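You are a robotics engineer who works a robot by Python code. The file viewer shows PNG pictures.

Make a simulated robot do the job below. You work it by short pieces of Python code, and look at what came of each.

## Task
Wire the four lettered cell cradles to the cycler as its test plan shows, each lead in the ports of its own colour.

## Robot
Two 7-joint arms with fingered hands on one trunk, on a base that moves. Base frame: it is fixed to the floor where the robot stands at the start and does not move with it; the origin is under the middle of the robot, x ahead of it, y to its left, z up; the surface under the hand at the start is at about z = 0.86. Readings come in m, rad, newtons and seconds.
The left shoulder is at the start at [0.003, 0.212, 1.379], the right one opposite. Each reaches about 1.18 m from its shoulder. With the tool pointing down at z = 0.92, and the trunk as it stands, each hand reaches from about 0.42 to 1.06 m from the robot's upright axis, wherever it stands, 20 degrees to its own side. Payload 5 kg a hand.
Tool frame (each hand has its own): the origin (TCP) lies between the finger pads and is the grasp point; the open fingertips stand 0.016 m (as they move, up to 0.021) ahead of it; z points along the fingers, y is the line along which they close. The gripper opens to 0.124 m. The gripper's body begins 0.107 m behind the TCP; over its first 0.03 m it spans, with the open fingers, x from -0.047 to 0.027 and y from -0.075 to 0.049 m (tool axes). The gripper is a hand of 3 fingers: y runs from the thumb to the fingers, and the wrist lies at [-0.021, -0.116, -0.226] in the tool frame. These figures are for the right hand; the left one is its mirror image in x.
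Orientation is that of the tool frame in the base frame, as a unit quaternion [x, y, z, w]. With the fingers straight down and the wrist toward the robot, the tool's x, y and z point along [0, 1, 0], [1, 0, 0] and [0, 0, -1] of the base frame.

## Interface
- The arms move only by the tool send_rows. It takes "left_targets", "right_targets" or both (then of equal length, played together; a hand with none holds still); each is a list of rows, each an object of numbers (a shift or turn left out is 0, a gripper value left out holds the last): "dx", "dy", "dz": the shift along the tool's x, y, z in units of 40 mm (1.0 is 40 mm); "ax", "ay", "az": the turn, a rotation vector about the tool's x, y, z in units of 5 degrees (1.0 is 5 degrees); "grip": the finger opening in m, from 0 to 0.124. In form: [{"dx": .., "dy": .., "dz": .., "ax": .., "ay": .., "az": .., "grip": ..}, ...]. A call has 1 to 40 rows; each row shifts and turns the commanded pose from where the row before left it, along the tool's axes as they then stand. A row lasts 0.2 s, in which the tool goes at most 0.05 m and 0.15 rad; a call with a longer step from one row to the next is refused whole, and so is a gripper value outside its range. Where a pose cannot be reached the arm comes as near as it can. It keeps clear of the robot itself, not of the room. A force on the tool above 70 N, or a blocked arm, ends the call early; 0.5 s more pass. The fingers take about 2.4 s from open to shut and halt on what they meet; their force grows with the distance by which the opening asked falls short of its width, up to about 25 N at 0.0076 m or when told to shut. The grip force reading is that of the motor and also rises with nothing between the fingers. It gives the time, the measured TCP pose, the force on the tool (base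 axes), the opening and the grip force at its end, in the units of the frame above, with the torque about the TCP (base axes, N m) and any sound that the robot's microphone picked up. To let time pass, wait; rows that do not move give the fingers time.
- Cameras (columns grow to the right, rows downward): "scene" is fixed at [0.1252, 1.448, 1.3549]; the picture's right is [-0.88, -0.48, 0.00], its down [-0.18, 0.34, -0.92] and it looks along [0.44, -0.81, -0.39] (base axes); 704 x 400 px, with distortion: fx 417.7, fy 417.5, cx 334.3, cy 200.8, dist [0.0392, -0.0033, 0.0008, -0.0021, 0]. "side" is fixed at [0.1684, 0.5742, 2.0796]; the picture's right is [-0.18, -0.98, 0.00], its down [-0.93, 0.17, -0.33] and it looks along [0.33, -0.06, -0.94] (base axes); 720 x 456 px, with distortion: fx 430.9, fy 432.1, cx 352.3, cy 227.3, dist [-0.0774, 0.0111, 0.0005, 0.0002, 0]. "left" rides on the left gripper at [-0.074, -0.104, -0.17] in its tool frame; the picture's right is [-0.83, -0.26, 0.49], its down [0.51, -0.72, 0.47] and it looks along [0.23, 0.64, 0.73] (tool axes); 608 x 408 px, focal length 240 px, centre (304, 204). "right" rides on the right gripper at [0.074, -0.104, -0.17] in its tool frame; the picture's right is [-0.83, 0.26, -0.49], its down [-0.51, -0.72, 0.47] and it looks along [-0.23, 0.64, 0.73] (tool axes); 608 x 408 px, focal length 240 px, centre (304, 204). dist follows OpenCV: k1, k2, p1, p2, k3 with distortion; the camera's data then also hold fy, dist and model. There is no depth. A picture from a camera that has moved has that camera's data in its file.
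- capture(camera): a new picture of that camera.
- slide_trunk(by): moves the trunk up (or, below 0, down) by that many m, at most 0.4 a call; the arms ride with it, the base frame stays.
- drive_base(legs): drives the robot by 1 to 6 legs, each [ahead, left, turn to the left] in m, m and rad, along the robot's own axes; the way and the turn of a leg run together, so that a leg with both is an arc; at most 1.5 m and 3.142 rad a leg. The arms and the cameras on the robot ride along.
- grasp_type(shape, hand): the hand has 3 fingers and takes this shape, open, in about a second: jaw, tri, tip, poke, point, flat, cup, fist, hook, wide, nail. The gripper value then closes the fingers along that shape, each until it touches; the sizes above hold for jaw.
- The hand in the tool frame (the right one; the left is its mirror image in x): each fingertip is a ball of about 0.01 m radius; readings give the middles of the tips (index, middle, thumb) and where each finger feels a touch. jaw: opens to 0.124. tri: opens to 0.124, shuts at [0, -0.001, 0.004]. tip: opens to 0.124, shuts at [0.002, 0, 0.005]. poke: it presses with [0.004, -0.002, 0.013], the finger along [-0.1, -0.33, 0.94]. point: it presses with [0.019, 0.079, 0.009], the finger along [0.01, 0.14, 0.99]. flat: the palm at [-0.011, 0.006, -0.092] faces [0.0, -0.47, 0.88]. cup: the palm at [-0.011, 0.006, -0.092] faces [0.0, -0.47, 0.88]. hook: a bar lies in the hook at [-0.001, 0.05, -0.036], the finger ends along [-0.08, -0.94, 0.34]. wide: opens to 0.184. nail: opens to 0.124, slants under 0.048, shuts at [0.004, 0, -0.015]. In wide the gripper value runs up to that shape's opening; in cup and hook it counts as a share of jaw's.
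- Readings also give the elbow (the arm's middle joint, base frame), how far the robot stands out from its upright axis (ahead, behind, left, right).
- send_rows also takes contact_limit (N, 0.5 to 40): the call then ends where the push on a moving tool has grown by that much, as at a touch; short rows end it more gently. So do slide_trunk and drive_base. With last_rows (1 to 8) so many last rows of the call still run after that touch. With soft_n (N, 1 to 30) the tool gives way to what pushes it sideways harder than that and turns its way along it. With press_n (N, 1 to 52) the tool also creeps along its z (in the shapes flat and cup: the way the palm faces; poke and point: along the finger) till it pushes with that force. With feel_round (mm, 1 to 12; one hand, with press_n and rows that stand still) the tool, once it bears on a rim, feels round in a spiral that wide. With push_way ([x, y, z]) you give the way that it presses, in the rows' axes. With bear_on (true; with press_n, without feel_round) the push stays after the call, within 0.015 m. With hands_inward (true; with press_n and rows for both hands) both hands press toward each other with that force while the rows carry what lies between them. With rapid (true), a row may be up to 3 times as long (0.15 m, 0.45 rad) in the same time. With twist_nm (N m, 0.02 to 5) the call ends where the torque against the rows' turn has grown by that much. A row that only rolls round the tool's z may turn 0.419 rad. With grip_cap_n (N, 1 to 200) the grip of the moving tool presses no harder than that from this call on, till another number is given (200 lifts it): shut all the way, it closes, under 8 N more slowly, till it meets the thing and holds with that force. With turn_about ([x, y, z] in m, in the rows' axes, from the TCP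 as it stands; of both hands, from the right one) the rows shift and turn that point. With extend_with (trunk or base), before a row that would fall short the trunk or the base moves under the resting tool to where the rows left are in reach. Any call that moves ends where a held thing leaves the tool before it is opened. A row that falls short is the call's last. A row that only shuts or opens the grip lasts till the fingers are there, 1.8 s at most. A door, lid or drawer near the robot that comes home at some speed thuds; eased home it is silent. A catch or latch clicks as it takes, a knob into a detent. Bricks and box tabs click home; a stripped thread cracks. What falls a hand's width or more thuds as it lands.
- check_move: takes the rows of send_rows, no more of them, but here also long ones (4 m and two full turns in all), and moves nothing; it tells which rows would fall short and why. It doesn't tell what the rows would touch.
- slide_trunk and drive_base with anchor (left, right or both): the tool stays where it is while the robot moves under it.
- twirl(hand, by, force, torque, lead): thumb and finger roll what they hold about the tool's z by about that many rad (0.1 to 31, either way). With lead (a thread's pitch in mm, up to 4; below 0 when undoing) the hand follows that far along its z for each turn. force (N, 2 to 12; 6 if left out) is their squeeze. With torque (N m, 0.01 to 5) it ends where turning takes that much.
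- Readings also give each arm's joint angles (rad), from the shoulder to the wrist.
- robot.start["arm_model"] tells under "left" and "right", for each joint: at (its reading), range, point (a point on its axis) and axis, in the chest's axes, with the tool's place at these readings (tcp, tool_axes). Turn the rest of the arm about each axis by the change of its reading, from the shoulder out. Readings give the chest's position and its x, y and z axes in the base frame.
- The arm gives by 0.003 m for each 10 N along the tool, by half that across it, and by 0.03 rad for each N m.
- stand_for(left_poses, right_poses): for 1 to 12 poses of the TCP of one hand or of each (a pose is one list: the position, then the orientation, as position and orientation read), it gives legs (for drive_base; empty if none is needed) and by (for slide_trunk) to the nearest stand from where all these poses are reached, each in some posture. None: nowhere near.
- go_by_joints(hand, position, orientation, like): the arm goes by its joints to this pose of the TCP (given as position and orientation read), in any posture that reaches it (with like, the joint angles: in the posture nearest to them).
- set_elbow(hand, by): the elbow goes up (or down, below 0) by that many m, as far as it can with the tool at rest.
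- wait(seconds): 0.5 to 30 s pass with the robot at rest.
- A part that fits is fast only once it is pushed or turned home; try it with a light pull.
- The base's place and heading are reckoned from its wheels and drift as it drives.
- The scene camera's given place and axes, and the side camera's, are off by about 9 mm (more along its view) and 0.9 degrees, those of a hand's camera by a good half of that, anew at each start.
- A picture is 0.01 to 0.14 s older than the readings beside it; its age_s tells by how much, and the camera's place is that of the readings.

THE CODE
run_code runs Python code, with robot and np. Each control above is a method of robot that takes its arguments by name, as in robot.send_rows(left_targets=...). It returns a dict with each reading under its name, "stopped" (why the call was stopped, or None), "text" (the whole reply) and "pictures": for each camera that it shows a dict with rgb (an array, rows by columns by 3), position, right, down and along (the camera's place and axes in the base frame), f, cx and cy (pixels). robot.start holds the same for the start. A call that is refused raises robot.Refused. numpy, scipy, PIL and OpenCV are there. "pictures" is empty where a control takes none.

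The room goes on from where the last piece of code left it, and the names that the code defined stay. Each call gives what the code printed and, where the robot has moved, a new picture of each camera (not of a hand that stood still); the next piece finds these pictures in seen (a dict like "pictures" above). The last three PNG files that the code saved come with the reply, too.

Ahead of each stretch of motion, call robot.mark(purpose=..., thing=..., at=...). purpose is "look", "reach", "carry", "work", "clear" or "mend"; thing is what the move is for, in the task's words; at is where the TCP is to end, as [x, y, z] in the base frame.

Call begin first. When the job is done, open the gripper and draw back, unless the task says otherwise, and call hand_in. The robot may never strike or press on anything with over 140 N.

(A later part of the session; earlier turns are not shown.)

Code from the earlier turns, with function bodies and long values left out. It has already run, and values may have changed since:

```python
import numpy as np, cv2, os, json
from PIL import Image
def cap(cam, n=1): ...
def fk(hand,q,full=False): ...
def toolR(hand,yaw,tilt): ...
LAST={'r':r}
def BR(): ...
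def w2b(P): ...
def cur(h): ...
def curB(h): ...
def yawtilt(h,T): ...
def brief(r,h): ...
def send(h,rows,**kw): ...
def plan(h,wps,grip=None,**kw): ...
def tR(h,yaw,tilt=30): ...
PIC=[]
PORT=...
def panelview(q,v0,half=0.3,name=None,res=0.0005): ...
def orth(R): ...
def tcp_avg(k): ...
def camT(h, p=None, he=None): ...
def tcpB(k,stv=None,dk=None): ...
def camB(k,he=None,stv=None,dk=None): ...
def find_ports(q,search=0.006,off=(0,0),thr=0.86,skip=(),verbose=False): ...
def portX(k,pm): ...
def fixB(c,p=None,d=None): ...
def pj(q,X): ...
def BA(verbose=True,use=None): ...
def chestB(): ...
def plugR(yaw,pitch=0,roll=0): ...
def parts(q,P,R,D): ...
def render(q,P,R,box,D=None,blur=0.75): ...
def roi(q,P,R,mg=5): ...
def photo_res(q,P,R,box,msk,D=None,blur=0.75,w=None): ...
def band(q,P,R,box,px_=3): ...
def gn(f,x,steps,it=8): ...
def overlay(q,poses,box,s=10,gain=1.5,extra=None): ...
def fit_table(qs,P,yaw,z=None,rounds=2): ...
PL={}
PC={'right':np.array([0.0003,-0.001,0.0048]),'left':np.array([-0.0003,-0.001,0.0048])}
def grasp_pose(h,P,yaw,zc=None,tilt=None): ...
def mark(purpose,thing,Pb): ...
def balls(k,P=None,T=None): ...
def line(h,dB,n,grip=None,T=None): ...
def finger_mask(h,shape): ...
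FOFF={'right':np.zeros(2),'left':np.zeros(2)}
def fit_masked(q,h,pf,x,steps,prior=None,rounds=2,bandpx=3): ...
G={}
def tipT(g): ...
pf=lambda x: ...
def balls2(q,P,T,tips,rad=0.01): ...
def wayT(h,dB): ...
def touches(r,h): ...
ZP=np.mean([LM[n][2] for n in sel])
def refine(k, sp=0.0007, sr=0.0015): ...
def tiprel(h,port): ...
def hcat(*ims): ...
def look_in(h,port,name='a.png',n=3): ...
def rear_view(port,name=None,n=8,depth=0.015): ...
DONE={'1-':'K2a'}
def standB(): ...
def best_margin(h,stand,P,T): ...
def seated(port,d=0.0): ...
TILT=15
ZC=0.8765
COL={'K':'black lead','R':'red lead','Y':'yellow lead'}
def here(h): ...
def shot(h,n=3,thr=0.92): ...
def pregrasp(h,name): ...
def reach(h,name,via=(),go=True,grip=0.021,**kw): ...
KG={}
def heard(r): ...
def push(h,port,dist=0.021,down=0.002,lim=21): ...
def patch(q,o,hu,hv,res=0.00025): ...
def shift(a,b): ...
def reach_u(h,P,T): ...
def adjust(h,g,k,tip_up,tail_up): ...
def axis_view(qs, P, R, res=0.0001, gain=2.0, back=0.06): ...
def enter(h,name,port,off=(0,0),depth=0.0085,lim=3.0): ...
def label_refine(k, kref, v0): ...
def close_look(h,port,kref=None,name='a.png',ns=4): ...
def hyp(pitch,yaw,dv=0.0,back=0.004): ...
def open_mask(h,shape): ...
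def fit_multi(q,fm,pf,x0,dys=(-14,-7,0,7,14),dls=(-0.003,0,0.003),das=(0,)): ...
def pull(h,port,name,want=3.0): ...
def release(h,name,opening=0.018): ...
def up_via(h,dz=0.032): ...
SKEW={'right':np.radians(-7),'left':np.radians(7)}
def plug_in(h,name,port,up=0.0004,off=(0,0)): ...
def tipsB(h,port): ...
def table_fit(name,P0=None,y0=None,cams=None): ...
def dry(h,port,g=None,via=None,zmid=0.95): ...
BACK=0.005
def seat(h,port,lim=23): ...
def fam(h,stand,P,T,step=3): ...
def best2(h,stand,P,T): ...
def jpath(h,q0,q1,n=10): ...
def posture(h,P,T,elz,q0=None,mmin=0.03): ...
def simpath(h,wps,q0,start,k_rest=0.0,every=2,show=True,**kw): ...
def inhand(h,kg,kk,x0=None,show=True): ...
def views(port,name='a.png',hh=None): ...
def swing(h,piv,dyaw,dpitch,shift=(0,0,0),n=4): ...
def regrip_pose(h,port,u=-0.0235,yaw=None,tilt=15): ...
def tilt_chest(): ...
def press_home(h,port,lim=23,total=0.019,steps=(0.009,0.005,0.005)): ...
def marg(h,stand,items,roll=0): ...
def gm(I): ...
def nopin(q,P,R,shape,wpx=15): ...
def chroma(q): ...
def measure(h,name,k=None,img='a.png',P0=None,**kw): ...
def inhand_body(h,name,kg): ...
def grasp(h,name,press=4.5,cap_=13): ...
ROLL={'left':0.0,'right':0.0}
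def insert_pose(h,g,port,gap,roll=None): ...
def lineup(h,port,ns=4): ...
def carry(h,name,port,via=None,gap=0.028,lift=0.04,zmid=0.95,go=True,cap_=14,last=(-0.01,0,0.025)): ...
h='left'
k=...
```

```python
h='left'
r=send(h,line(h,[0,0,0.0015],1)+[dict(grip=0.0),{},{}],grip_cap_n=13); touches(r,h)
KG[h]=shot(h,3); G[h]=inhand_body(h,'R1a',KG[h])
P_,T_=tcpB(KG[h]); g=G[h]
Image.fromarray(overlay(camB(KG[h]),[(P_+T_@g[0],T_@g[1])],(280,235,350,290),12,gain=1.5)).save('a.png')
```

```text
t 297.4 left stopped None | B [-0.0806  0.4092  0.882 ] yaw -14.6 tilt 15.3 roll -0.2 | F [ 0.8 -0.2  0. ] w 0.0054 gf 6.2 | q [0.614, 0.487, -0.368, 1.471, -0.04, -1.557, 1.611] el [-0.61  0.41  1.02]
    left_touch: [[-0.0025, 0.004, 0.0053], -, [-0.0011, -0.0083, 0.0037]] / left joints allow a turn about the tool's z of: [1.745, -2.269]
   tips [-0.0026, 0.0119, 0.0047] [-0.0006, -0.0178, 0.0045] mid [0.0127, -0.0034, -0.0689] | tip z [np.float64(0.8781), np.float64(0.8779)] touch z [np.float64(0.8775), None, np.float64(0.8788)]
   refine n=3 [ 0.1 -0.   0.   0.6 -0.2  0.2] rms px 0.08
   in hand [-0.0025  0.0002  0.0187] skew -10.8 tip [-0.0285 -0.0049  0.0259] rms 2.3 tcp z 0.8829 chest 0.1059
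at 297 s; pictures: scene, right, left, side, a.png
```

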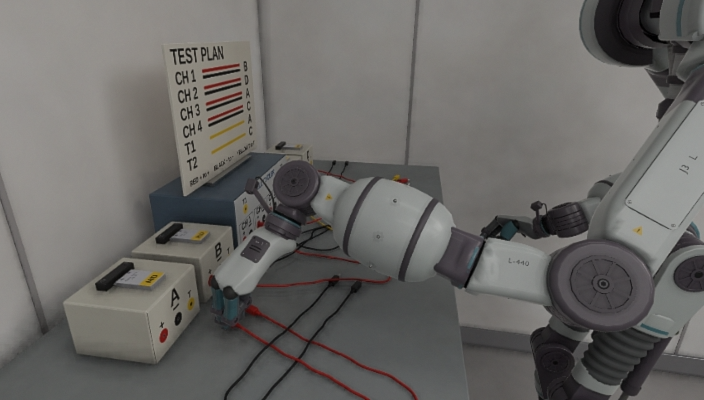

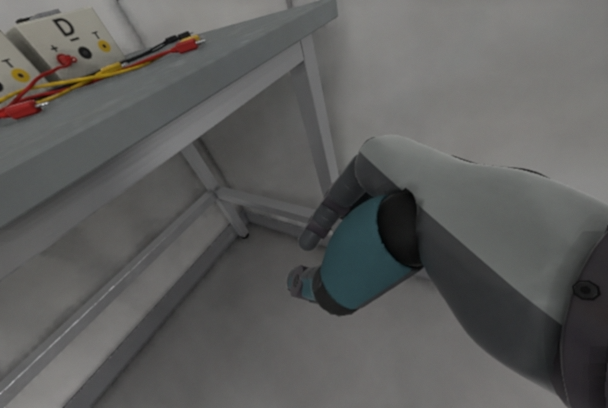

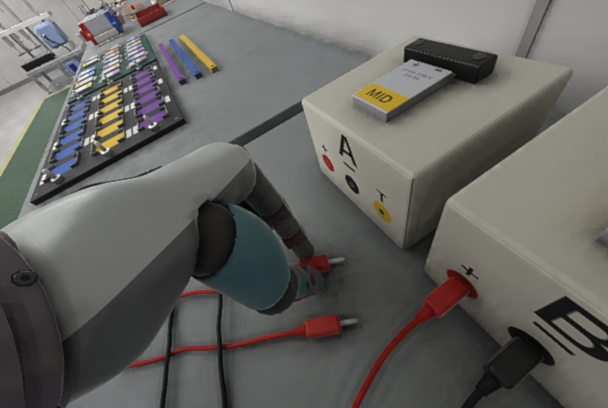

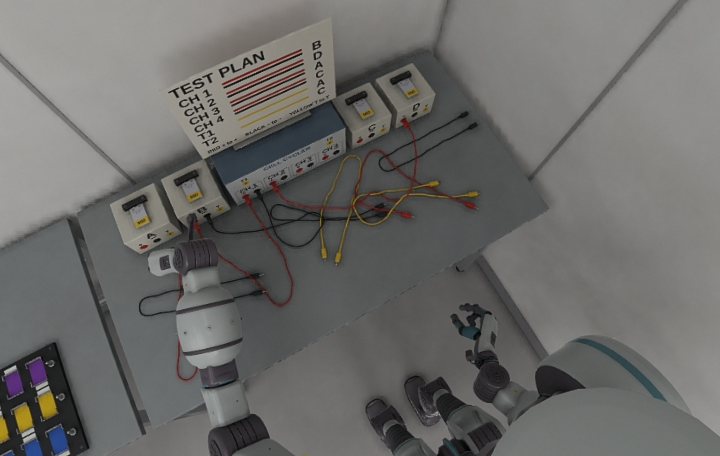

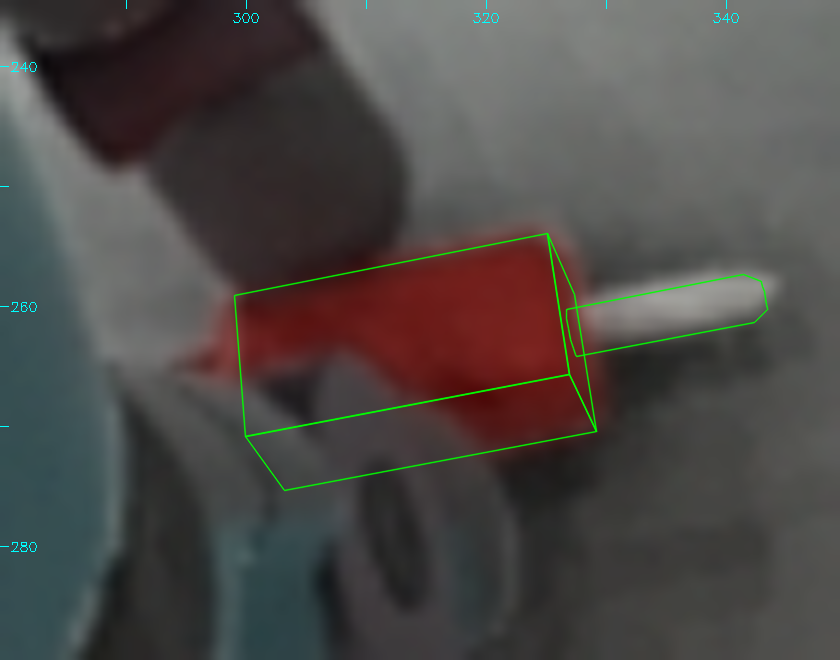

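```python
h='left'
kg=dict(KG[h]); kg['P']=kg['P']-np.array([0,0,tcpB(kg)[0][2]-0.8772]); KG[h]=kg
G[h]=inhand(h,kg,kg)
k=carry(h,'R1a','A+',via=[],lift=0.026,last=(-0.012,-0.02,0.006))
```

```text
in hand [-0.0036  0.0004  0.019 ] skew -9.5 tip [-0.0297 -0.0041  0.0262] rms 5.4 [ 5.7 10.3  5.7 10.3  5.7] tcp z at grasp 0.8829
t 299.3 left stopped None | B [-0.0631  0.4801  0.9095] yaw 9.5 tilt 15.2 roll -0.2 | F [-0.2  0.5  1.1] w 0.004 gf 6.2 | q [0.752, 0.428, -0.302, 1.265, -0.162, -1.728, 1.815] el [-0.56  0.39  1.05]
    left_touch: [[-0.0014, 0.0043, 0.0044], -, [-0.0008, -0.0085, 0.0052]] / left joints allow a turn about the tool's z of: [4.712, -1.571]
   tips [-0.0035, 0.0124, 0.0057] [-0.0006, -0.0178, 0.0045] mid [0.0129, -0.003, -0.0715] | tip z [np.float64(0.9049), np.float64(0.9054)] touch z [np.float64(0.9056), None, np.float64(0.9047)]
   refine n=2 [ 0.1  0.2  0.1  0.3  0.3 -0.9] rms px 0.18
   in hand [-0.0033  0.0003  0.019 ] skew -9.0 tip [-0.0294 -0.004   0.0261] rms 6.8 [5.6 8.3 5.6 8.3 5.6] tcp z at grasp 0.8829
   tip moved in hand [ 0.3  0.1 -0.1] tip-port [-27.    0.2  -2. ] ['A-', 'AT'] chest 0.1085
at 299 s; pictures: scene, left, side, a.png
```

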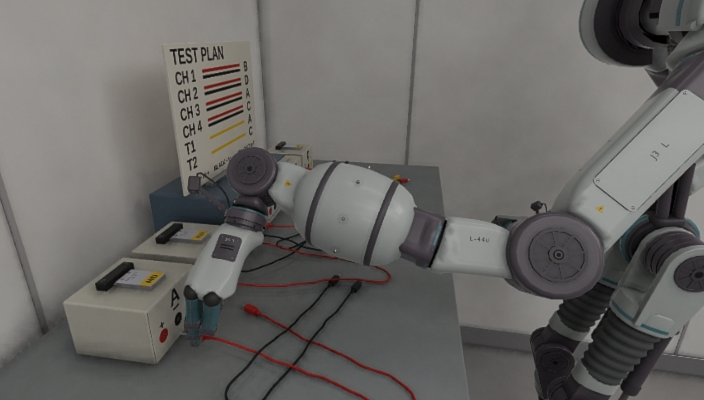

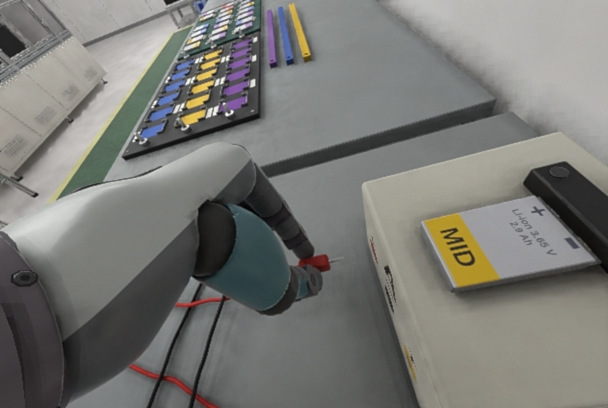

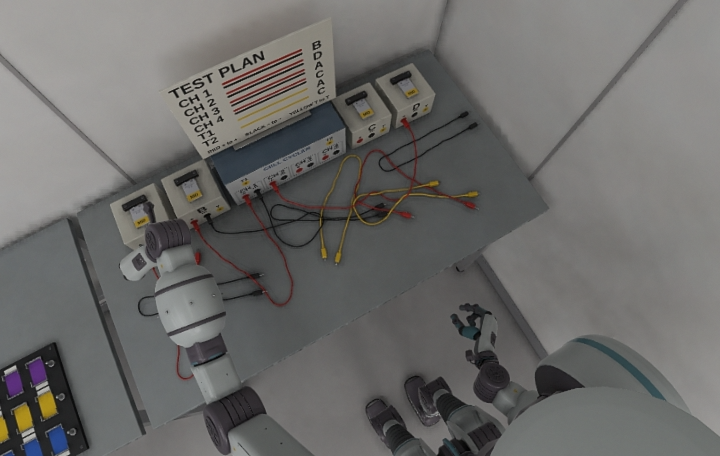

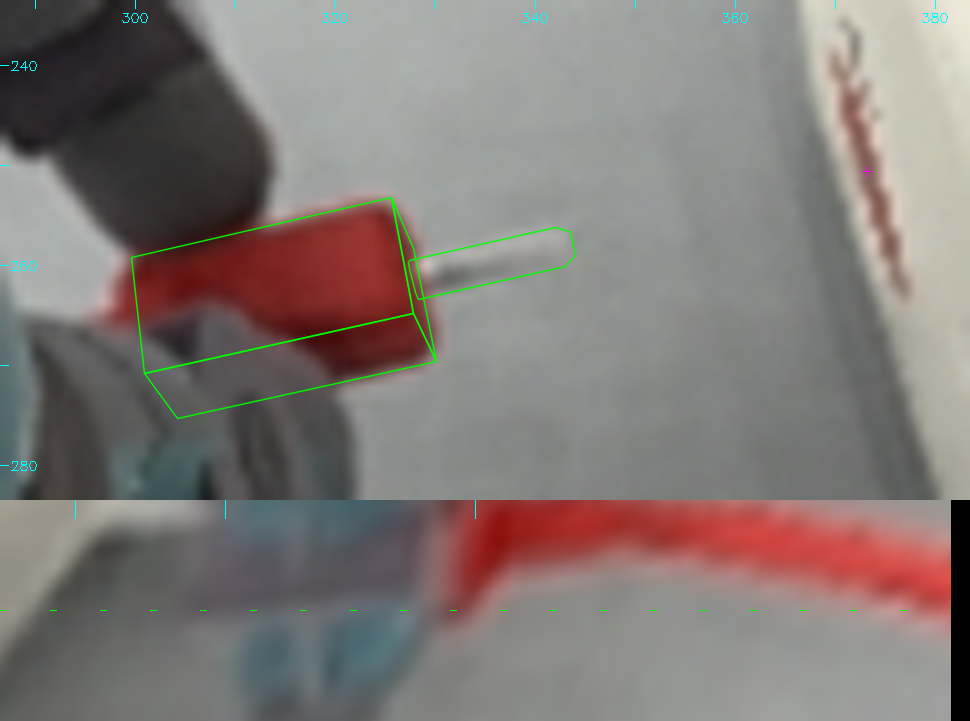

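```python
ZG={'left':None,'right':None}
def inhand(h,kg,kk,x0=None,show=True):
    Pg_,Tg_=tcpB(kg); Pg_=Pg_.copy()
    if ZG[h] is not None: Pg_[2]=ZG[h]
    q=camT(h,kk['p']); y0=yawtilt(h,Tg_)[0]-SKEW[h]; c=Pg_+Tg_@PC[h]
    pf=lambda x:(Tg_.T@(np.r_[x[:2],ZP]-Pg_),Tg_.T@plugR(x[2]))
    fm=finger_mask(h,q['rgb'].shape); xs=np.r_[c[:2]+BACK*np.array([np.cos(y0),np.sin(y0)]),y0] if x0 is None else x0
    P0,R0=pf(xs); b=roi(q,P0,R0,10); mk=band(q,P0,R0,b,7)&fm[b[1]:b[3],b[0]:b[2]]; n=np.array([-np.sin(y0),np.cos(y0),0]); cand=[]
    for dl in(0,-0.002,0.002):
        for dy in(0,-0.1,0.1) if dl==0 else (0,):
            x_,rm,sd=fit_masked(q,h,pf,xs+n*dl+[0,0,dy],[3e-4,3e-4,0.02],rounds=3)
            cand.append((np.sqrt(np.mean(photo_res(q,*pf(x_),b,mk,blur=0.85)**2)),x_,rm))
    sc,x_,rm=min(cand,key=lambda c:c[0])
    g=pf(x_); print('   in hand',g[0].round(4),'skew %.1f'%np.degrees(x_[2]-yawtilt(h,Tg_)[0]),'tip',tipT(g).round(4),'rms %.1f'%rm,np.round([c[0] for c in cand],1),'tcp z at grasp %.4f'%Pg_[2])
    return g
ZG['left']=0.877
k=lineup('left','A+',ns=6)
qc=fixB('scene',cap('scene',6)); P_,T_=tcpB(k); g=G['left']; c=pj(qc,P_)[0]
Image.fromarray(overlay(qc,[(P_+T_@g[0],T_@g[1])],(c[0]-40,c[1]-20,c[0]+40,c[1]+25),12,gain=1.6,extra=[PORT['A+'][None],PORT['A-'][None]])).save('b.png')
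```

```text
   refine n=2 [ 0.1  0.2  0.1  0.3  0.3 -1. ] rms px 0.19
   in hand [-0.0049 -0.0026  0.0133] skew -8.7 tip [-0.0311 -0.0068  0.0204] rms 7.1 [5.9 5.9 5.9 5.9 5.9] tcp z at grasp 0.8770
   tip moved in hand [-1.7 -2.8 -5.7] tip-port [-26.4  -2.5   3.9] ['A-', 'AT'] chest 0.1085
at 299 s; pictures: a.png, b.png
```

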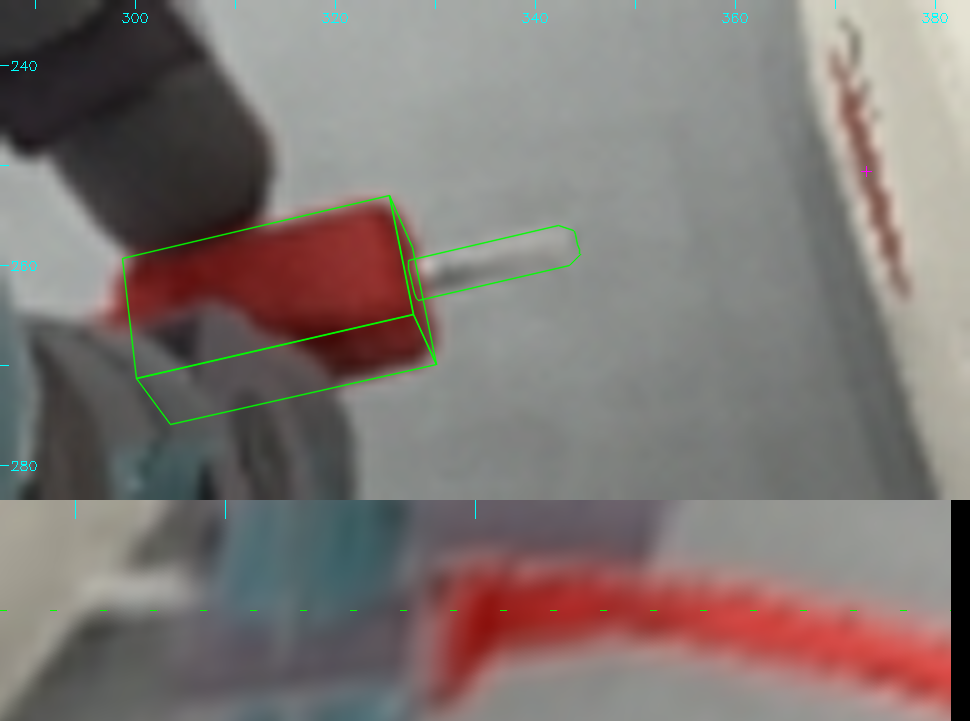

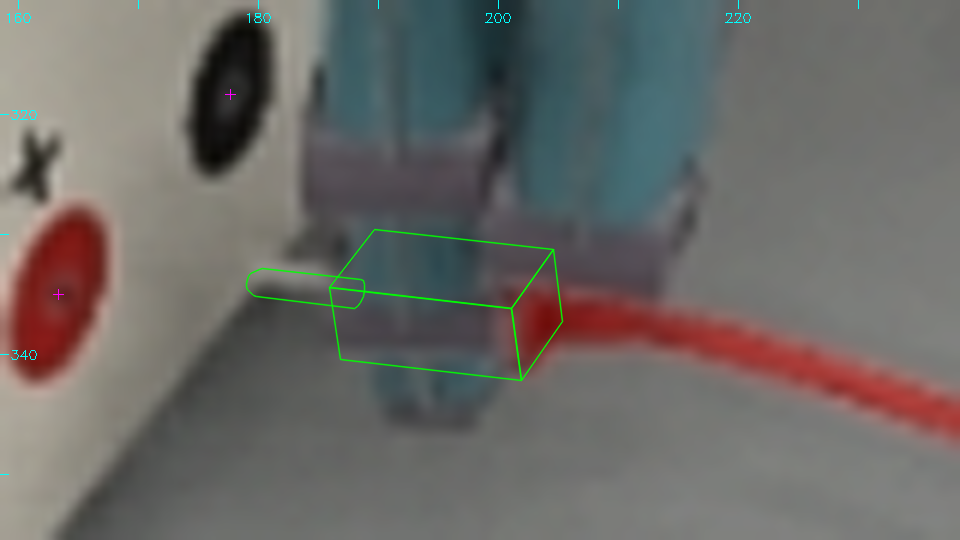

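```python
def Fu(h): return float((np.array(LAST['r'][h+'_force'])@BR())[0])
def lead(port): return -0.004*(PORT[port][1]-standB()[1])
def pull(h,port,name,want=2.0,c=0.00052):
    d=(want-Fu(h))*c; mark('work',COL[name[0]],curB(h)[0]+[-d,0,0])
    r=send(h,line(h,[-d,-lead(port)*0.7,0],max(2,int(d/0.003)))+[{},{}]); print('   pull %.1f N'%Fu(h))
    if Fu(h)<1.5 and not heard(r):
        r=send(h,line(h,[-(3.5-Fu(h))*c,0,0],2)+[{},{}]); print('   pull %.1f N'%Fu(h))
    if Fu(h)>1.5 and not heard(r): DONE[port]=name; return True
    return False
def regrip_pose(h,port,u=-0.0385,yaw=10,tilt=15):
    T=plugR(0,0,ROLL[h])@tR(h,-yaw if h=='right' else yaw,tilt); m=np.array(LAST['r'][h+'_fingertips'])[[0,2]].mean(0)
    return PORT[port]+[u,0,0.0004]-T@m,T
def from_behind(h,name,port,opening=0.016,u=-0.039):
    mark('work',COL[name[0]],PORT[port]+[-0.032,0,0.004])
    back=max(-Fu(h),0)*0.00042
    r=send(h,(line(h,[-back,0,0],2) if back>0.001 else [])+[dict(grip=opening)])
    Pq,Tq=regrip_pose(h,port,u,tilt=TILT); r=send(h,plan(h,[(Pq,Tq)],vmax=0.009,vend=0.004,wmax=0.06)+[dict(grip=0.0)],grip_cap_n=12); print('   fingers',tipsB(h,port).tolist())
    r=send(h,line(h,[0.018,lead(port),-0.001],8),contact_limit=24); print('   fingers',tipsB(h,port).tolist(),'chest %.4f'%tilt_chest())
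    return 'snap' in heard(r)
def plug_in(h,name,port,up=0.0,off=(0,0),direct=True):
    k=PIC[-1]; G[h]=adjust(h,G[h],k,up,up); t0=tilt_chest()
    ok=enter(h,name,port,off=off); d=tiprel(h,port); print('   chest %.4f -> %.4f'%(t0,tilt_chest()))
    if ok and d[0]>4.3:
        dz=(tilt_chest()-t0)*0.85; t0=tilt_chest()
        r=send(h,line(h,[0.006,lead(port)*0.3,-0.001+dz],3),contact_limit=8); d=tiprel(h,port); print('   tip',d,'chest %.4f'%tilt_chest()); ok='snap' in heard(r)
        if not ok and d[0]>8.0 and abs(d[2])<2.8:
            if direct:
                dz=(tilt_chest()-t0)*0.85
                r=send(h,line(h,[0.016,lead(port)*0.7,-0.001+dz],7),contact_limit=23+min(Fu(h),0),grip_cap_n=22); print('   tip',tiprel(h,port),'fingers',tipsB(h,port).tolist(),'chest %.4f'%tilt_chest()); ok='snap' in heard(r)
            else: ok=from_behind(h,name,port)
        if ok: ok=pull(h,port,name)
    else: ok=False
    print('SEATED' if ok else 'NOT SEATED')
    if not ok: views(port,hh=h)
    return ok
h='left'
ok=plug_in(h,'R1a','A+',up=0.0003)
```

```text
t 300.4 left stopped None | B [-0.0401  0.4818  0.9065] yaw 8.5 tilt 15.6 roll -0.0 | F [-0.2 -0.   0.5] w 0.004 gf 6.8 | q [0.796, 0.41, -0.311, 1.18, -0.169, -1.67, 1.806] el [-0.54  0.39  1.06]
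    left_touch: [[-0.0018, 0.0053, 0.0056], -, [-0.0012, -0.0085, 0.004]] / left joints allow a turn about the tool's z of: [3.665, -1.222]
   tip [-3.9 -1.7  2.1]
t 302.5 left stopped stopped in row 7 (left hand): the force on the tool changed by as much as was asked; the commanded pose now lies on the row's line, as far along as the tool got | B [-0.0309  0.483   0.907 ] yaw 8.5 tilt 15.6 roll -0.0 | F [-2.2  0.6 -1.2] w 0.0047 gf 10.6 | q [0.819, 0.4, -0.314, 1.143, -0.175, -1.655, 1.806] el [-0.53  0.38  1.06]
    left_touch: [[-0.0022, 0.0045, 0.0048], -, [-0.0007, -0.0078, 0.0042]] / left joints allow a turn about the tool's z of: [3.491, -1.222] / stopped in row 7 (left hand): the force on the tool changed by as much as was asked; the commanded pose now lies on the row's line, as far along as the tool got
   tip [ 5.3 -0.5  2.6]
   chest 0.1085 -> 0.1083
t 303.6 left stopped None | B [-0.0263  0.4828  0.9147] yaw 8.5 tilt 15.9 roll -0.2 | F [-8.7  0.2  0.4] w 0.0061 gf 13.8 | q [0.834, 0.396, -0.314, 1.129, -0.18, -1.653, 1.803] el [-0.53  0.38  1.07]
    left_touch: [[-0.002, 0.0044, 0.0053], -, [0.0002, -0.0076, 0.004]] / left joints allow a turn about the tool's z of: [3.491, -1.047]
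   tip [ 9.9 -0.8 10.5] chest 0.1076
NOT SEATED
at 304 s; pictures: scene, left, side, a.png
```

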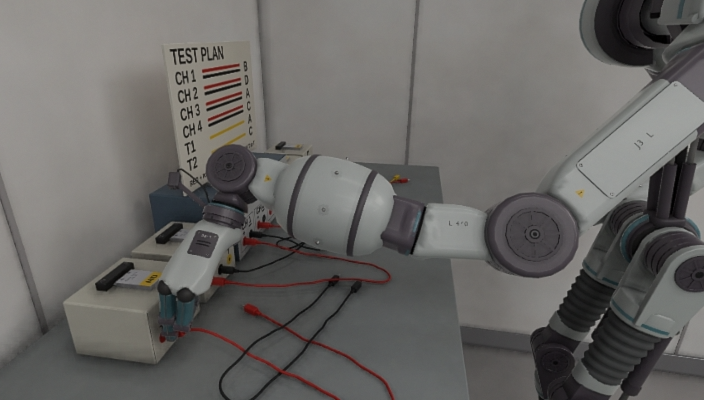

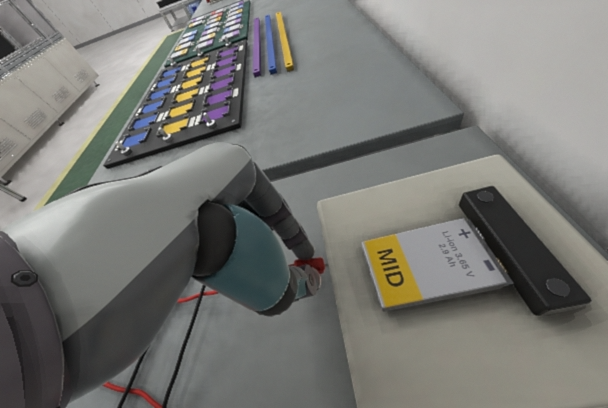

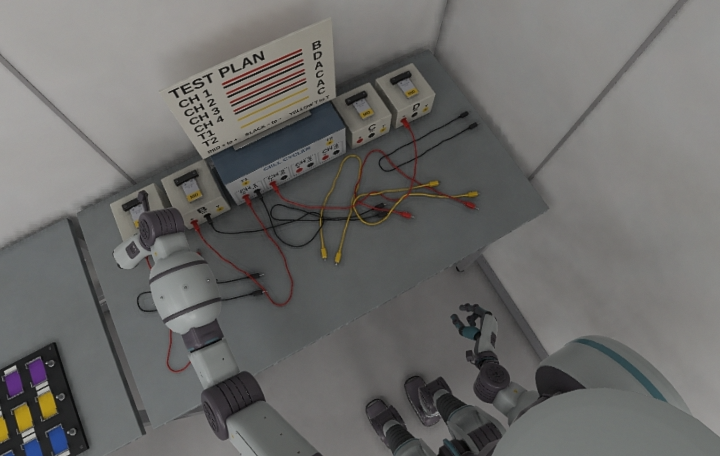

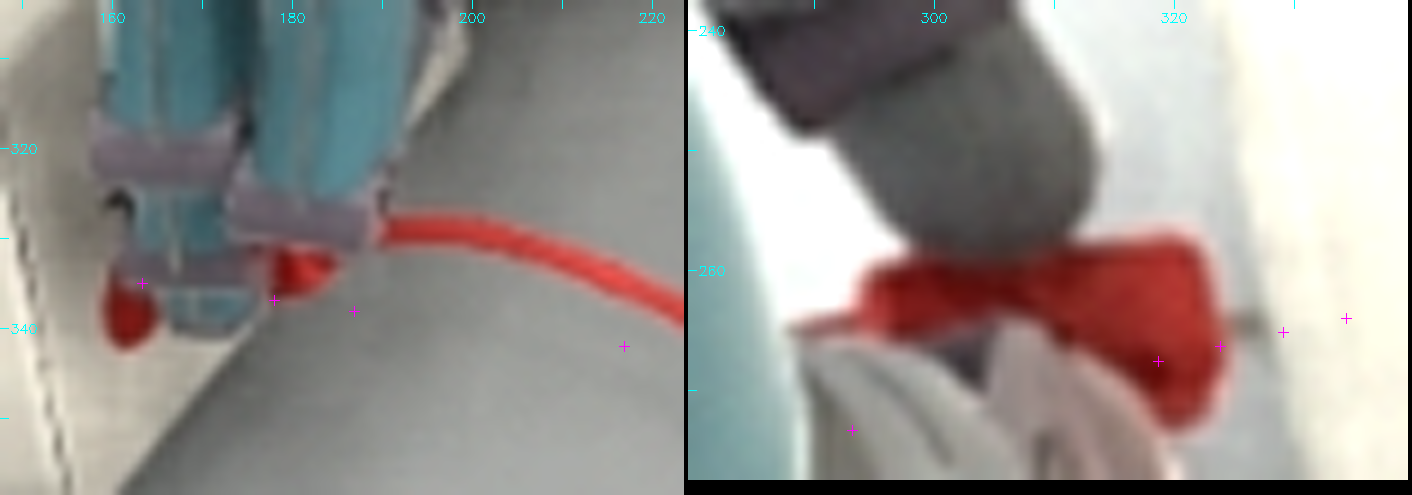

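```python
print(LAST['r']['text'])
def fkB(h,q,r=None):
    r=r or LAST['r']; c=np.array(r['chest position']); Rc=np.array(r['chest axes']).T
    p,t=fk(h,np.array(q))[:2]; return w2b(c+Rc@p)
for q in([0.796,0.41,-0.311,1.18,-0.169,-1.67,1.806],[0.819,0.4,-0.314,1.143,-0.175,-1.655,1.806],[0.834,0.396,-0.314,1.129,-0.18,-1.653,1.803]): print(fkB('left',q).round(4))
for q in([0.752,0.267,-0.26,1.274,-0.319,-1.721,1.735],[0.768,0.262,-0.26,1.243,-0.323,-1.707,1.738],[0.782,0.258,-0.26,1.227,-0.325,-1.71,1.733],[0.819,0.246,-0.26,1.169,-0.33,-1.7,1.733],[0.803,0.251,-0.258,1.192,-0.333,-1.696,1.735]): print(fkB('right',q).round(4))
```

```text
t: 303.6
left_position: [0.594, 1.1158, 0.9147]
left_orientation: [-0.235, 0.962, 0.031, 0.135]
left_force: [-8.3, -2.6, 0.4]
left_moment: [-0.02, 0.07, 0.03]
left_grip_width: 0.0061
left_grasp_force: 13.8
left_shape: tip
left_fingertips: [[-0.0037, 0.0108, 0.0047], [0.0131, -0.0023, -0.0704], [0.0015, -0.0163, 0.0024]]
left_touch: [[-0.002, 0.0044, 0.0053], -, [0.0002, -0.0076, 0.004]]
left_joint angles: [0.834, 0.396, -0.314, 1.129, -0.18, -1.653, 1.803]
left_elbow: [0.1519, 0.8521, 1.0715]
right_position: [0.296, 0.2219, 0.7214]
right_orientation: [0.881, 0.27, 0.372, -0.109]
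right_force: [0.5, 0.3, -0.4]
right_moment: [-0.01, -0.01, -0.01]
right_grip_width: 0.0188
right_grasp_force: 0.1
right_shape: tip
right_fingertips: [[0.0025, 0.0183, 0.0055], [-0.0122, -0.0042, -0.0571], [-0.0005, -0.0203, 0.0026]]
right_joint angles: [-0.759, 0.213, -0.197, 2.101, -1.107, -0.791, 2.534]
right_elbow: [-0.24, -0.0157, 1.0511]
left joints allow a turn about the tool's z of: [3.491, -1.047]
trunk travel left (down, up): [-0.565, -0.002]
robot x, y, heading: [-0.0198, 0.3865, 0.337]
stands out: [0.878, 0.423, 0.537, 0.379]
chest position: [-0.0425, 0.3781, 1.3826]
chest axes: [[0.9385, 0.328, -0.1076], [-0.3299, 0.944, 0.0], [0.1016, 0.0355, 0.9942]]
[-0.0408  0.4833  0.9066]
[-0.0312  0.4834  0.9081]
[-0.0257  0.4842  0.9141]
[-0.037  -0.3955  0.9096]
[-0.0297 -0.3974  0.9089]
[-0.0259 -0.3972  0.9123]
[-0.0133 -0.3978  0.9153]
[-0.0169 -0.3994  0.9144]
at 304 s; pictures: none, as the robot has not moved
```

```python
h='left'
mark('mend',COL['R'],curB(h)[0]+[0,0,-0.011])
r=send(h,line(h,[-0.002,0,-0.0095],5)+[{},{}]); print(tiprel(h,'A+'),tipsB(h,'A+').tolist(),r['left_moment'],tilt_chest())
views('A+',hh=h)
```

```text
t 305.2 left stopped None | B [-0.0273  0.4828  0.9067] yaw 8.4 tilt 16.2 roll -0.1 | F [-3.3  0.3  2.4] w 0.006 gf 14.1 | q [0.824, 0.394, -0.312, 1.131, -0.183, -1.641, 1.81] el [-0.53  0.38  1.07]
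    left_touch: [[-0.003, 0.0054, 0.0046], -, [-0.0007, -0.0085, 0.0041]] / left joints allow a turn about the tool's z of: [3.491, -1.047]
[ 8.9 -0.8  2.6] [[-24.0, 12.2, 9.8], [-24.5, -14.8, 11.2]] [0.03, -0.07, -0.02] 0.10777940434053251
at 305 s; pictures: scene, left, side, a.png
```

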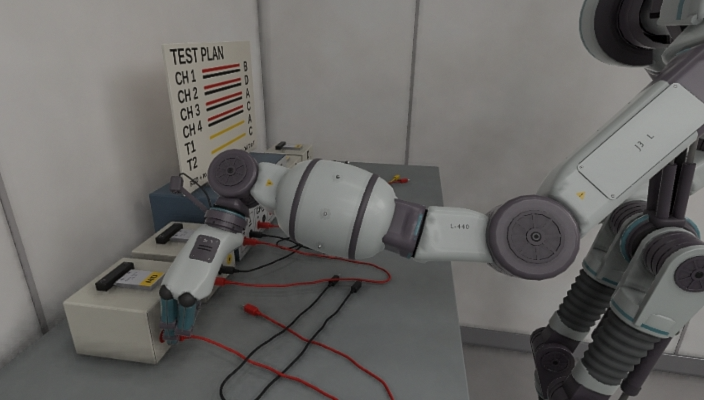

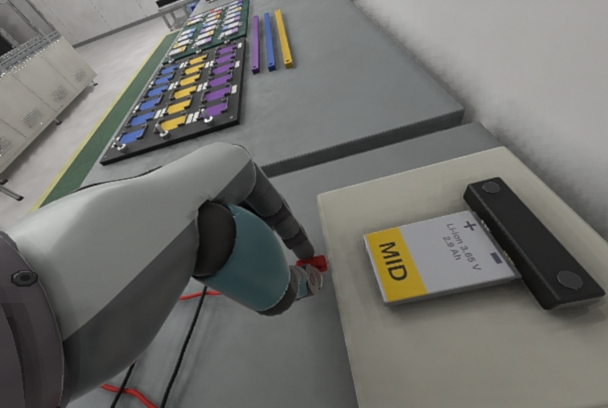

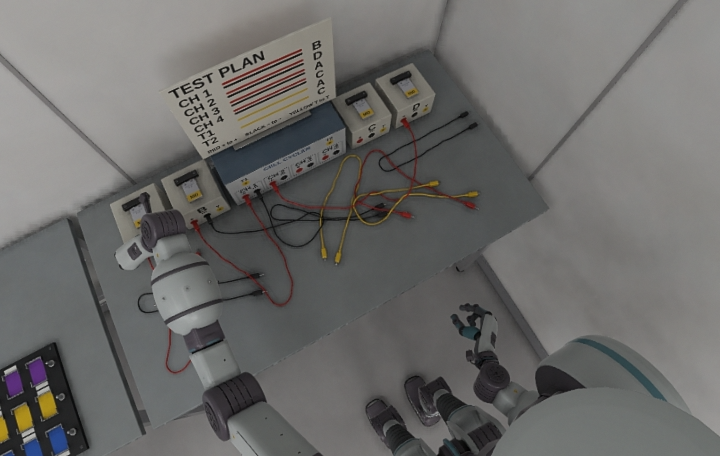

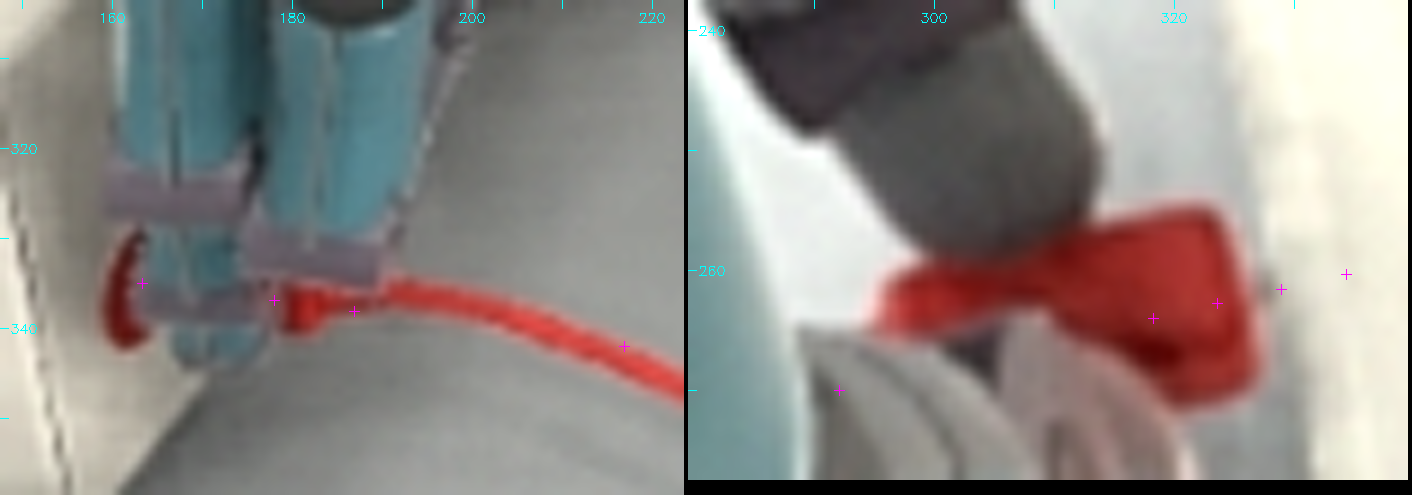

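```python
h='left'
mark('work',COL['R'],curB(h)[0]+[0.004,0,-0.004])
r=send(h,line(h,[0.001,0,-0.003],1)+line(h,[0.0035,-0.0004,-0.0015],2),contact_limit=6); print(tiprel(h,'A+'),tipsB(h,'A+').tolist(),r['left_moment'],tilt_chest())
views('A+',hh=h)
```

```text
t 306.5 left stopped stopped in row 3 (left hand): the force on the tool changed by as much as was asked; the commanded pose now lies on the row's line, as far along as the tool got | B [-0.0234  0.4819  0.9051] yaw 8.5 tilt 16.3 roll -0.3 | F [-3.4 -0.1  1.6] w 0.0055 gf 14.4 | q [0.827, 0.391, -0.311, 1.117, -0.185, -1.632, 1.81] el [-0.53  0.38  1.07]
    left_touch: [[-0.0027, 0.0055, 0.0051], -, [-0.0011, -0.0085, 0.0039]] / left joints allow a turn about the tool's z of: [3.491, -1.047] / stopped in row 3 (left hand): the force on the tool changed by as much as was asked; the commanded pose now lies on the row's line, as far along as the tool got
[12.9 -1.7  1.1] [[-20.1, 11.3, 8.2], [-20.6, -15.7, 9.6]] [0.01, -0.04, 0.01] 0.1076849571667278
at 306 s; pictures: scene, side, a.png
```

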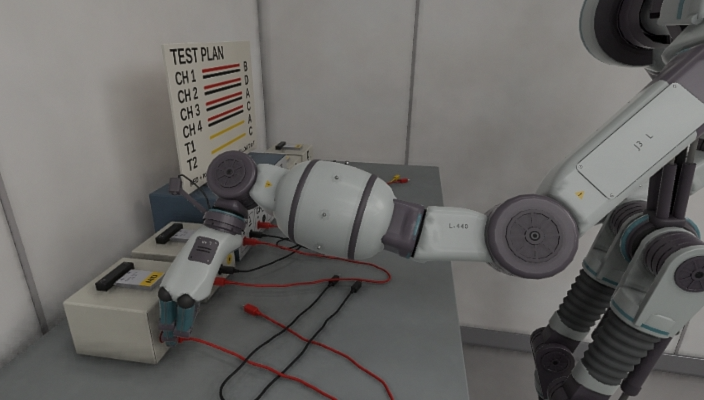

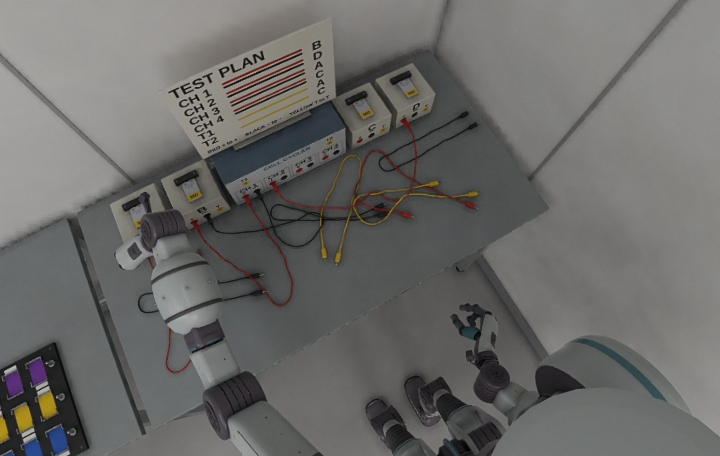

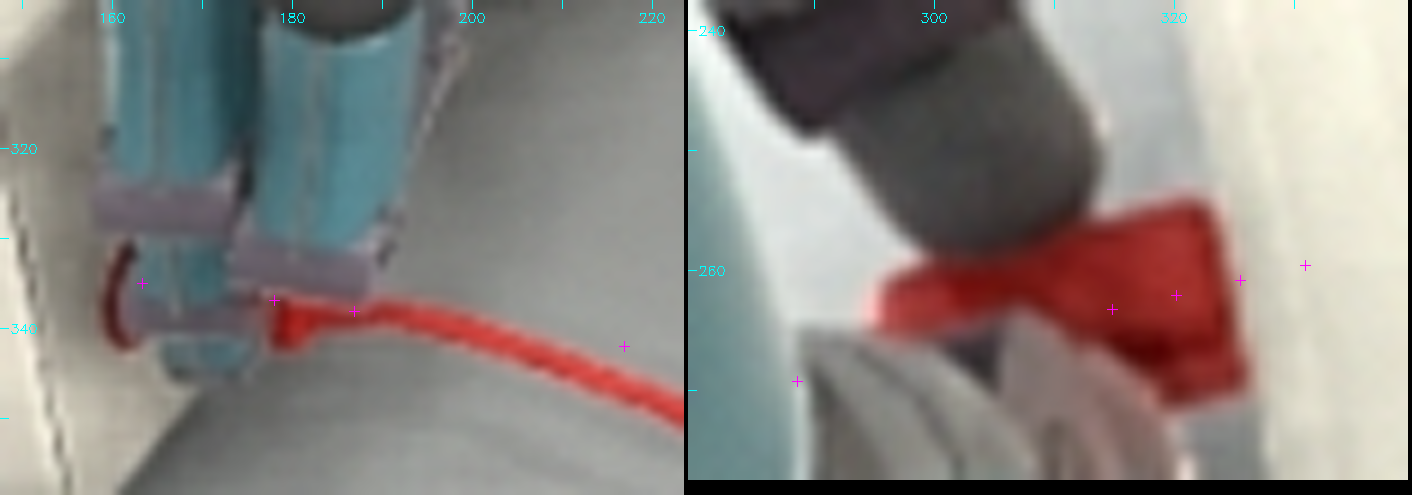

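```python
h='left'
ok=from_behind(h,'R1a','A+',opening=0.017)
if ok: print(pull(h,'A+','R1a',want=3.5))
views('A+',hh=h)
```

```text
t 308.1 left stopped None | B [-0.0235  0.4842  0.9121] yaw 8.5 tilt 16.7 roll -0.2 | F [ 0.9 -0.   0.3] w 0.0161 gf 0.0 | q [0.829, 0.393, -0.309, 1.129, -0.187, -1.637, 1.81] el [-0.53  0.38  1.07]
    left joints allow a turn about the tool's z of: [3.491, -1.222]
t 310.4 left stopped None | B [-0.0423  0.4818  0.8965] yaw 10.0 tilt 14.9 roll -0.3 | F [-2.3 -0.   0.6] w 0.0042 gf 11.9 | q [0.801, 0.391, -0.3, 1.15, -0.192, -1.677, 1.819] el [-0.54  0.38  1.06]
    left_touch: [[-0.0062, 0.004, 0.0054], -, [-0.004, -0.0058, 0.0035]] / left joints allow a turn about the tool's z of: [3.665, -1.222]
   fingers [[-38.5, 10.2, -0.5], [-39.4, -11.5, 0.2]]
t 312.8 left stopped stopped in row 8 (left hand): the force on the tool changed by as much as was asked; the commanded pose now lies on the row's line, as far along as the tool got | B [-0.0338  0.4815  0.8972] yaw 11.0 tilt 14.2 roll 0.0 | F [-10.3  -0.1   1.1] w 0.0041 gf 12.0 | q [0.831, 0.375, -0.302, 1.094, -0.202, -1.67, 1.82] el [-0.53  0.37  1.07]
    left_touch: [[-0.0071, 0.0056, 0.0055], -, [-0.0028, -0.0039, 0.0031]] / left joints allow a turn about the tool's z of: [3.491, -1.047] / heard: snap / stopped in row 8 (left hand): the force on the tool changed by as much as was asked; the commanded pose now lies on the row's line, as far along as the tool got
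   fingers [[-31.6, 11.3, 0.3], [-34.3, -10.6, 0.5]] chest 0.1064
t 313.8 left stopped None | B [-0.0362  0.4836  0.9004] yaw 10.7 tilt 14.4 roll -0.1 | F [-3.1 -2.  -6.2] w 0.0042 gf 11.7 | q [0.822, 0.38, -0.297, 1.121, -0.201, -1.682, 1.815] el [-0.53  0.37  1.07]
    left_touch: [[-0.0059, 0.0052, 0.006], -, [-0.0015, -0.0041, 0.0042]] / left joints allow a turn about the tool's z of: [3.491, -1.222]
   pull -3.1 N
t 314.7 left stopped None | B [-0.0381  0.4817  0.901 ] yaw 10.6 tilt 14.5 roll -0.1 | F [ 2.7 -1.7 -6. ] w 0.0041 gf 12.4 | q [0.815, 0.384, -0.293, 1.133, -0.202, -1.684, 1.815] el [-0.53  0.38  1.06]
    left_touch: [[-0.0047, 0.0029, 0.0049], -, [-0.0035, -0.0052, 0.0034]] / left joints allow a turn about the tool's z of: [3.665, -1.222]
   pull 2.7 N
True
at 315 s; pictures: scene, left, side, a.png
```

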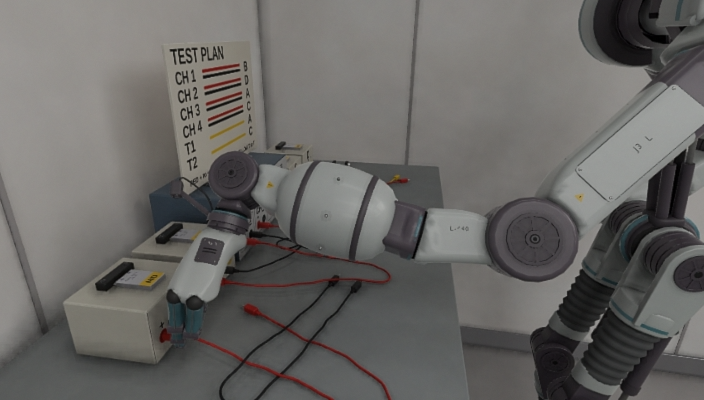

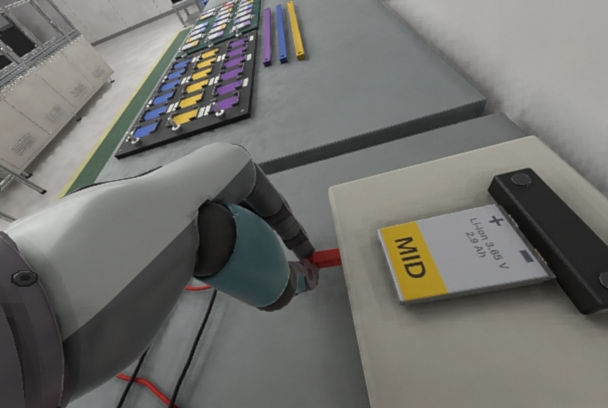

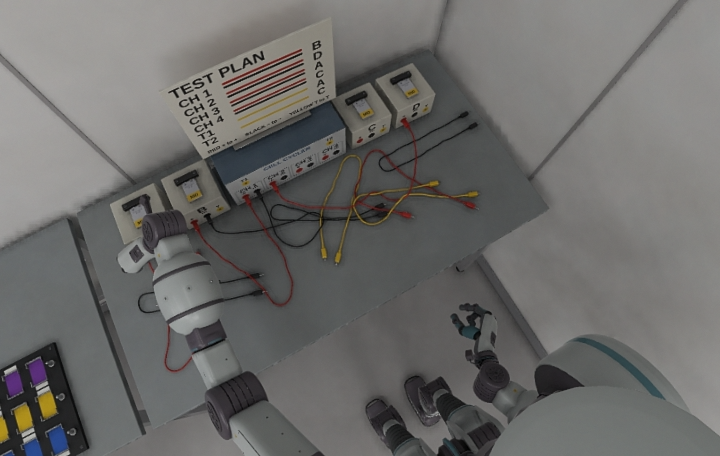

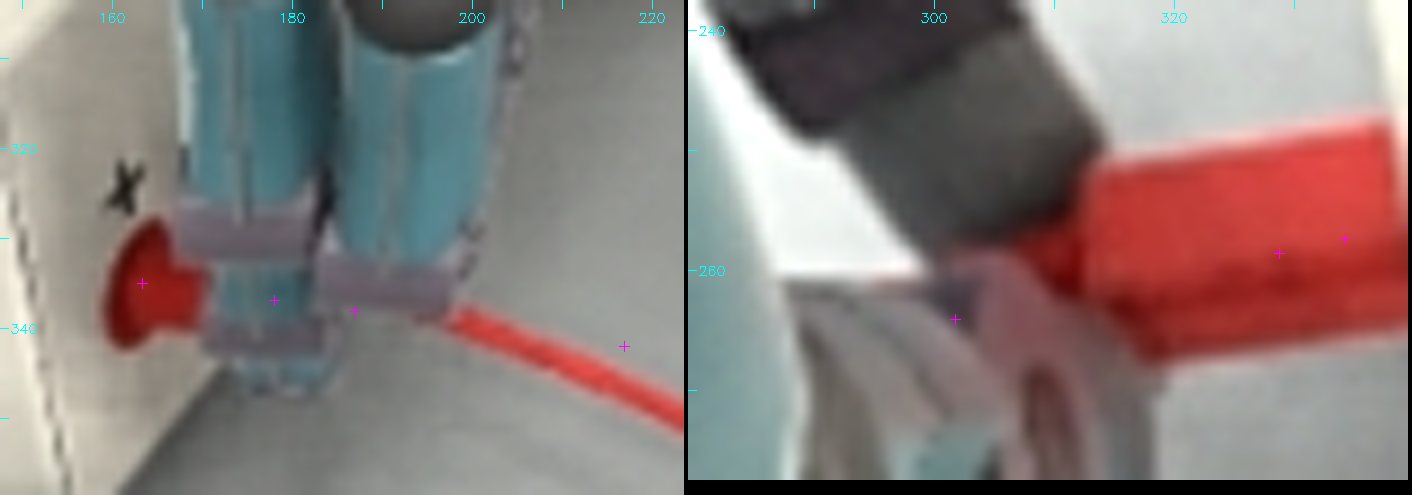

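```python
JUMP={'left':0.0,'right':0.0}
def send(h,rows,**kw):
    rows=[dict(r_) for r_ in rows]
    if JUMP[h]:
        d=curB(h)[1].T@np.array([0,0,-JUMP[h]])/0.04
        for k_,v_ in zip(('dx','dy','dz'),d): rows[0][k_]=rows[0].get(k_,0)+float(v_)
    r=robot.send_rows(**{h+'_targets':rows},**kw); LAST['r']=r; brief(r,h)
    JUMP[h]=(0.117-tilt_chest())*(curB(h)[0][0]-standB()[0]) if r['stopped'] else 0.0
    if JUMP[h]: print('   jump expected %.1f'%(JUMP[h]*1e3))
    return r
h='left'; ZG['left']=None
table_fit('R1b',cams=[fixB('scene',cap('scene',4))])
release(h,'R1a',0.021)
Pc_,Tc_=curB(h)
k=reach(h,'R1b',via=[(Pc_+[-0.012,0,0.034],Tc_)],rad=0.02,grip=0.021)
ROLL['left']=np.radians(-12)
via=[(np.array([-0.13,0.27,0.955]),tR(h,-15,15)),(np.array([-0.13,0.08,0.96]),plugR(0,0,np.radians(-6))@tR(h,-5,15))]
dry(h,'3+',via=via)
```

```text
R1b [-0.0957  0.3608  0.8655] -22.6 rms 6.1
t 318.3 left stopped None | B [-0.035   0.4837  0.9142] yaw 10.9 tilt 14.5 roll -0.0 | F [ 0.3 -0.4 -0.1] w 0.0198 gf 0.2 | q [0.831, 0.382, -0.291, 1.133, -0.206, -1.696, 1.805] el [-0.53  0.37  1.07]
    left joints allow a turn about the tool's z of: [3.665, -1.222]
t 320.3 left stopped None | B [-0.1157  0.3667  0.9058] yaw -13.7 tilt 15.5 roll 0.1 | F [-0.2 -0.2  0.2] w 0.0198 gf 0.1 | q [0.56, 0.45, -0.344, 1.632, -0.099, -1.684, 1.618] el [-0.63  0.4   1.01]
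    left joints allow a turn about the tool's z of: [4.712, -2.443]
   refine n=3 [-0.2 -0.4 -0.1  0.5 -0.6  0.8] rms px 0.05
    R1b [-0.0941  0.3578  0.8655] yaw -24.0 rms 4.2 moved [ 1.6 -3.   0. ] -1.4
20 every row is in reach
left fingertips at the last pose, as now bent (base frame): [[0.767, 0.66, 0.882], [0.748, 0.637, 0.944], [0.783, 0.624, 0.893]]
at 320 s; pictures: scene, right, left, side, a.png
```

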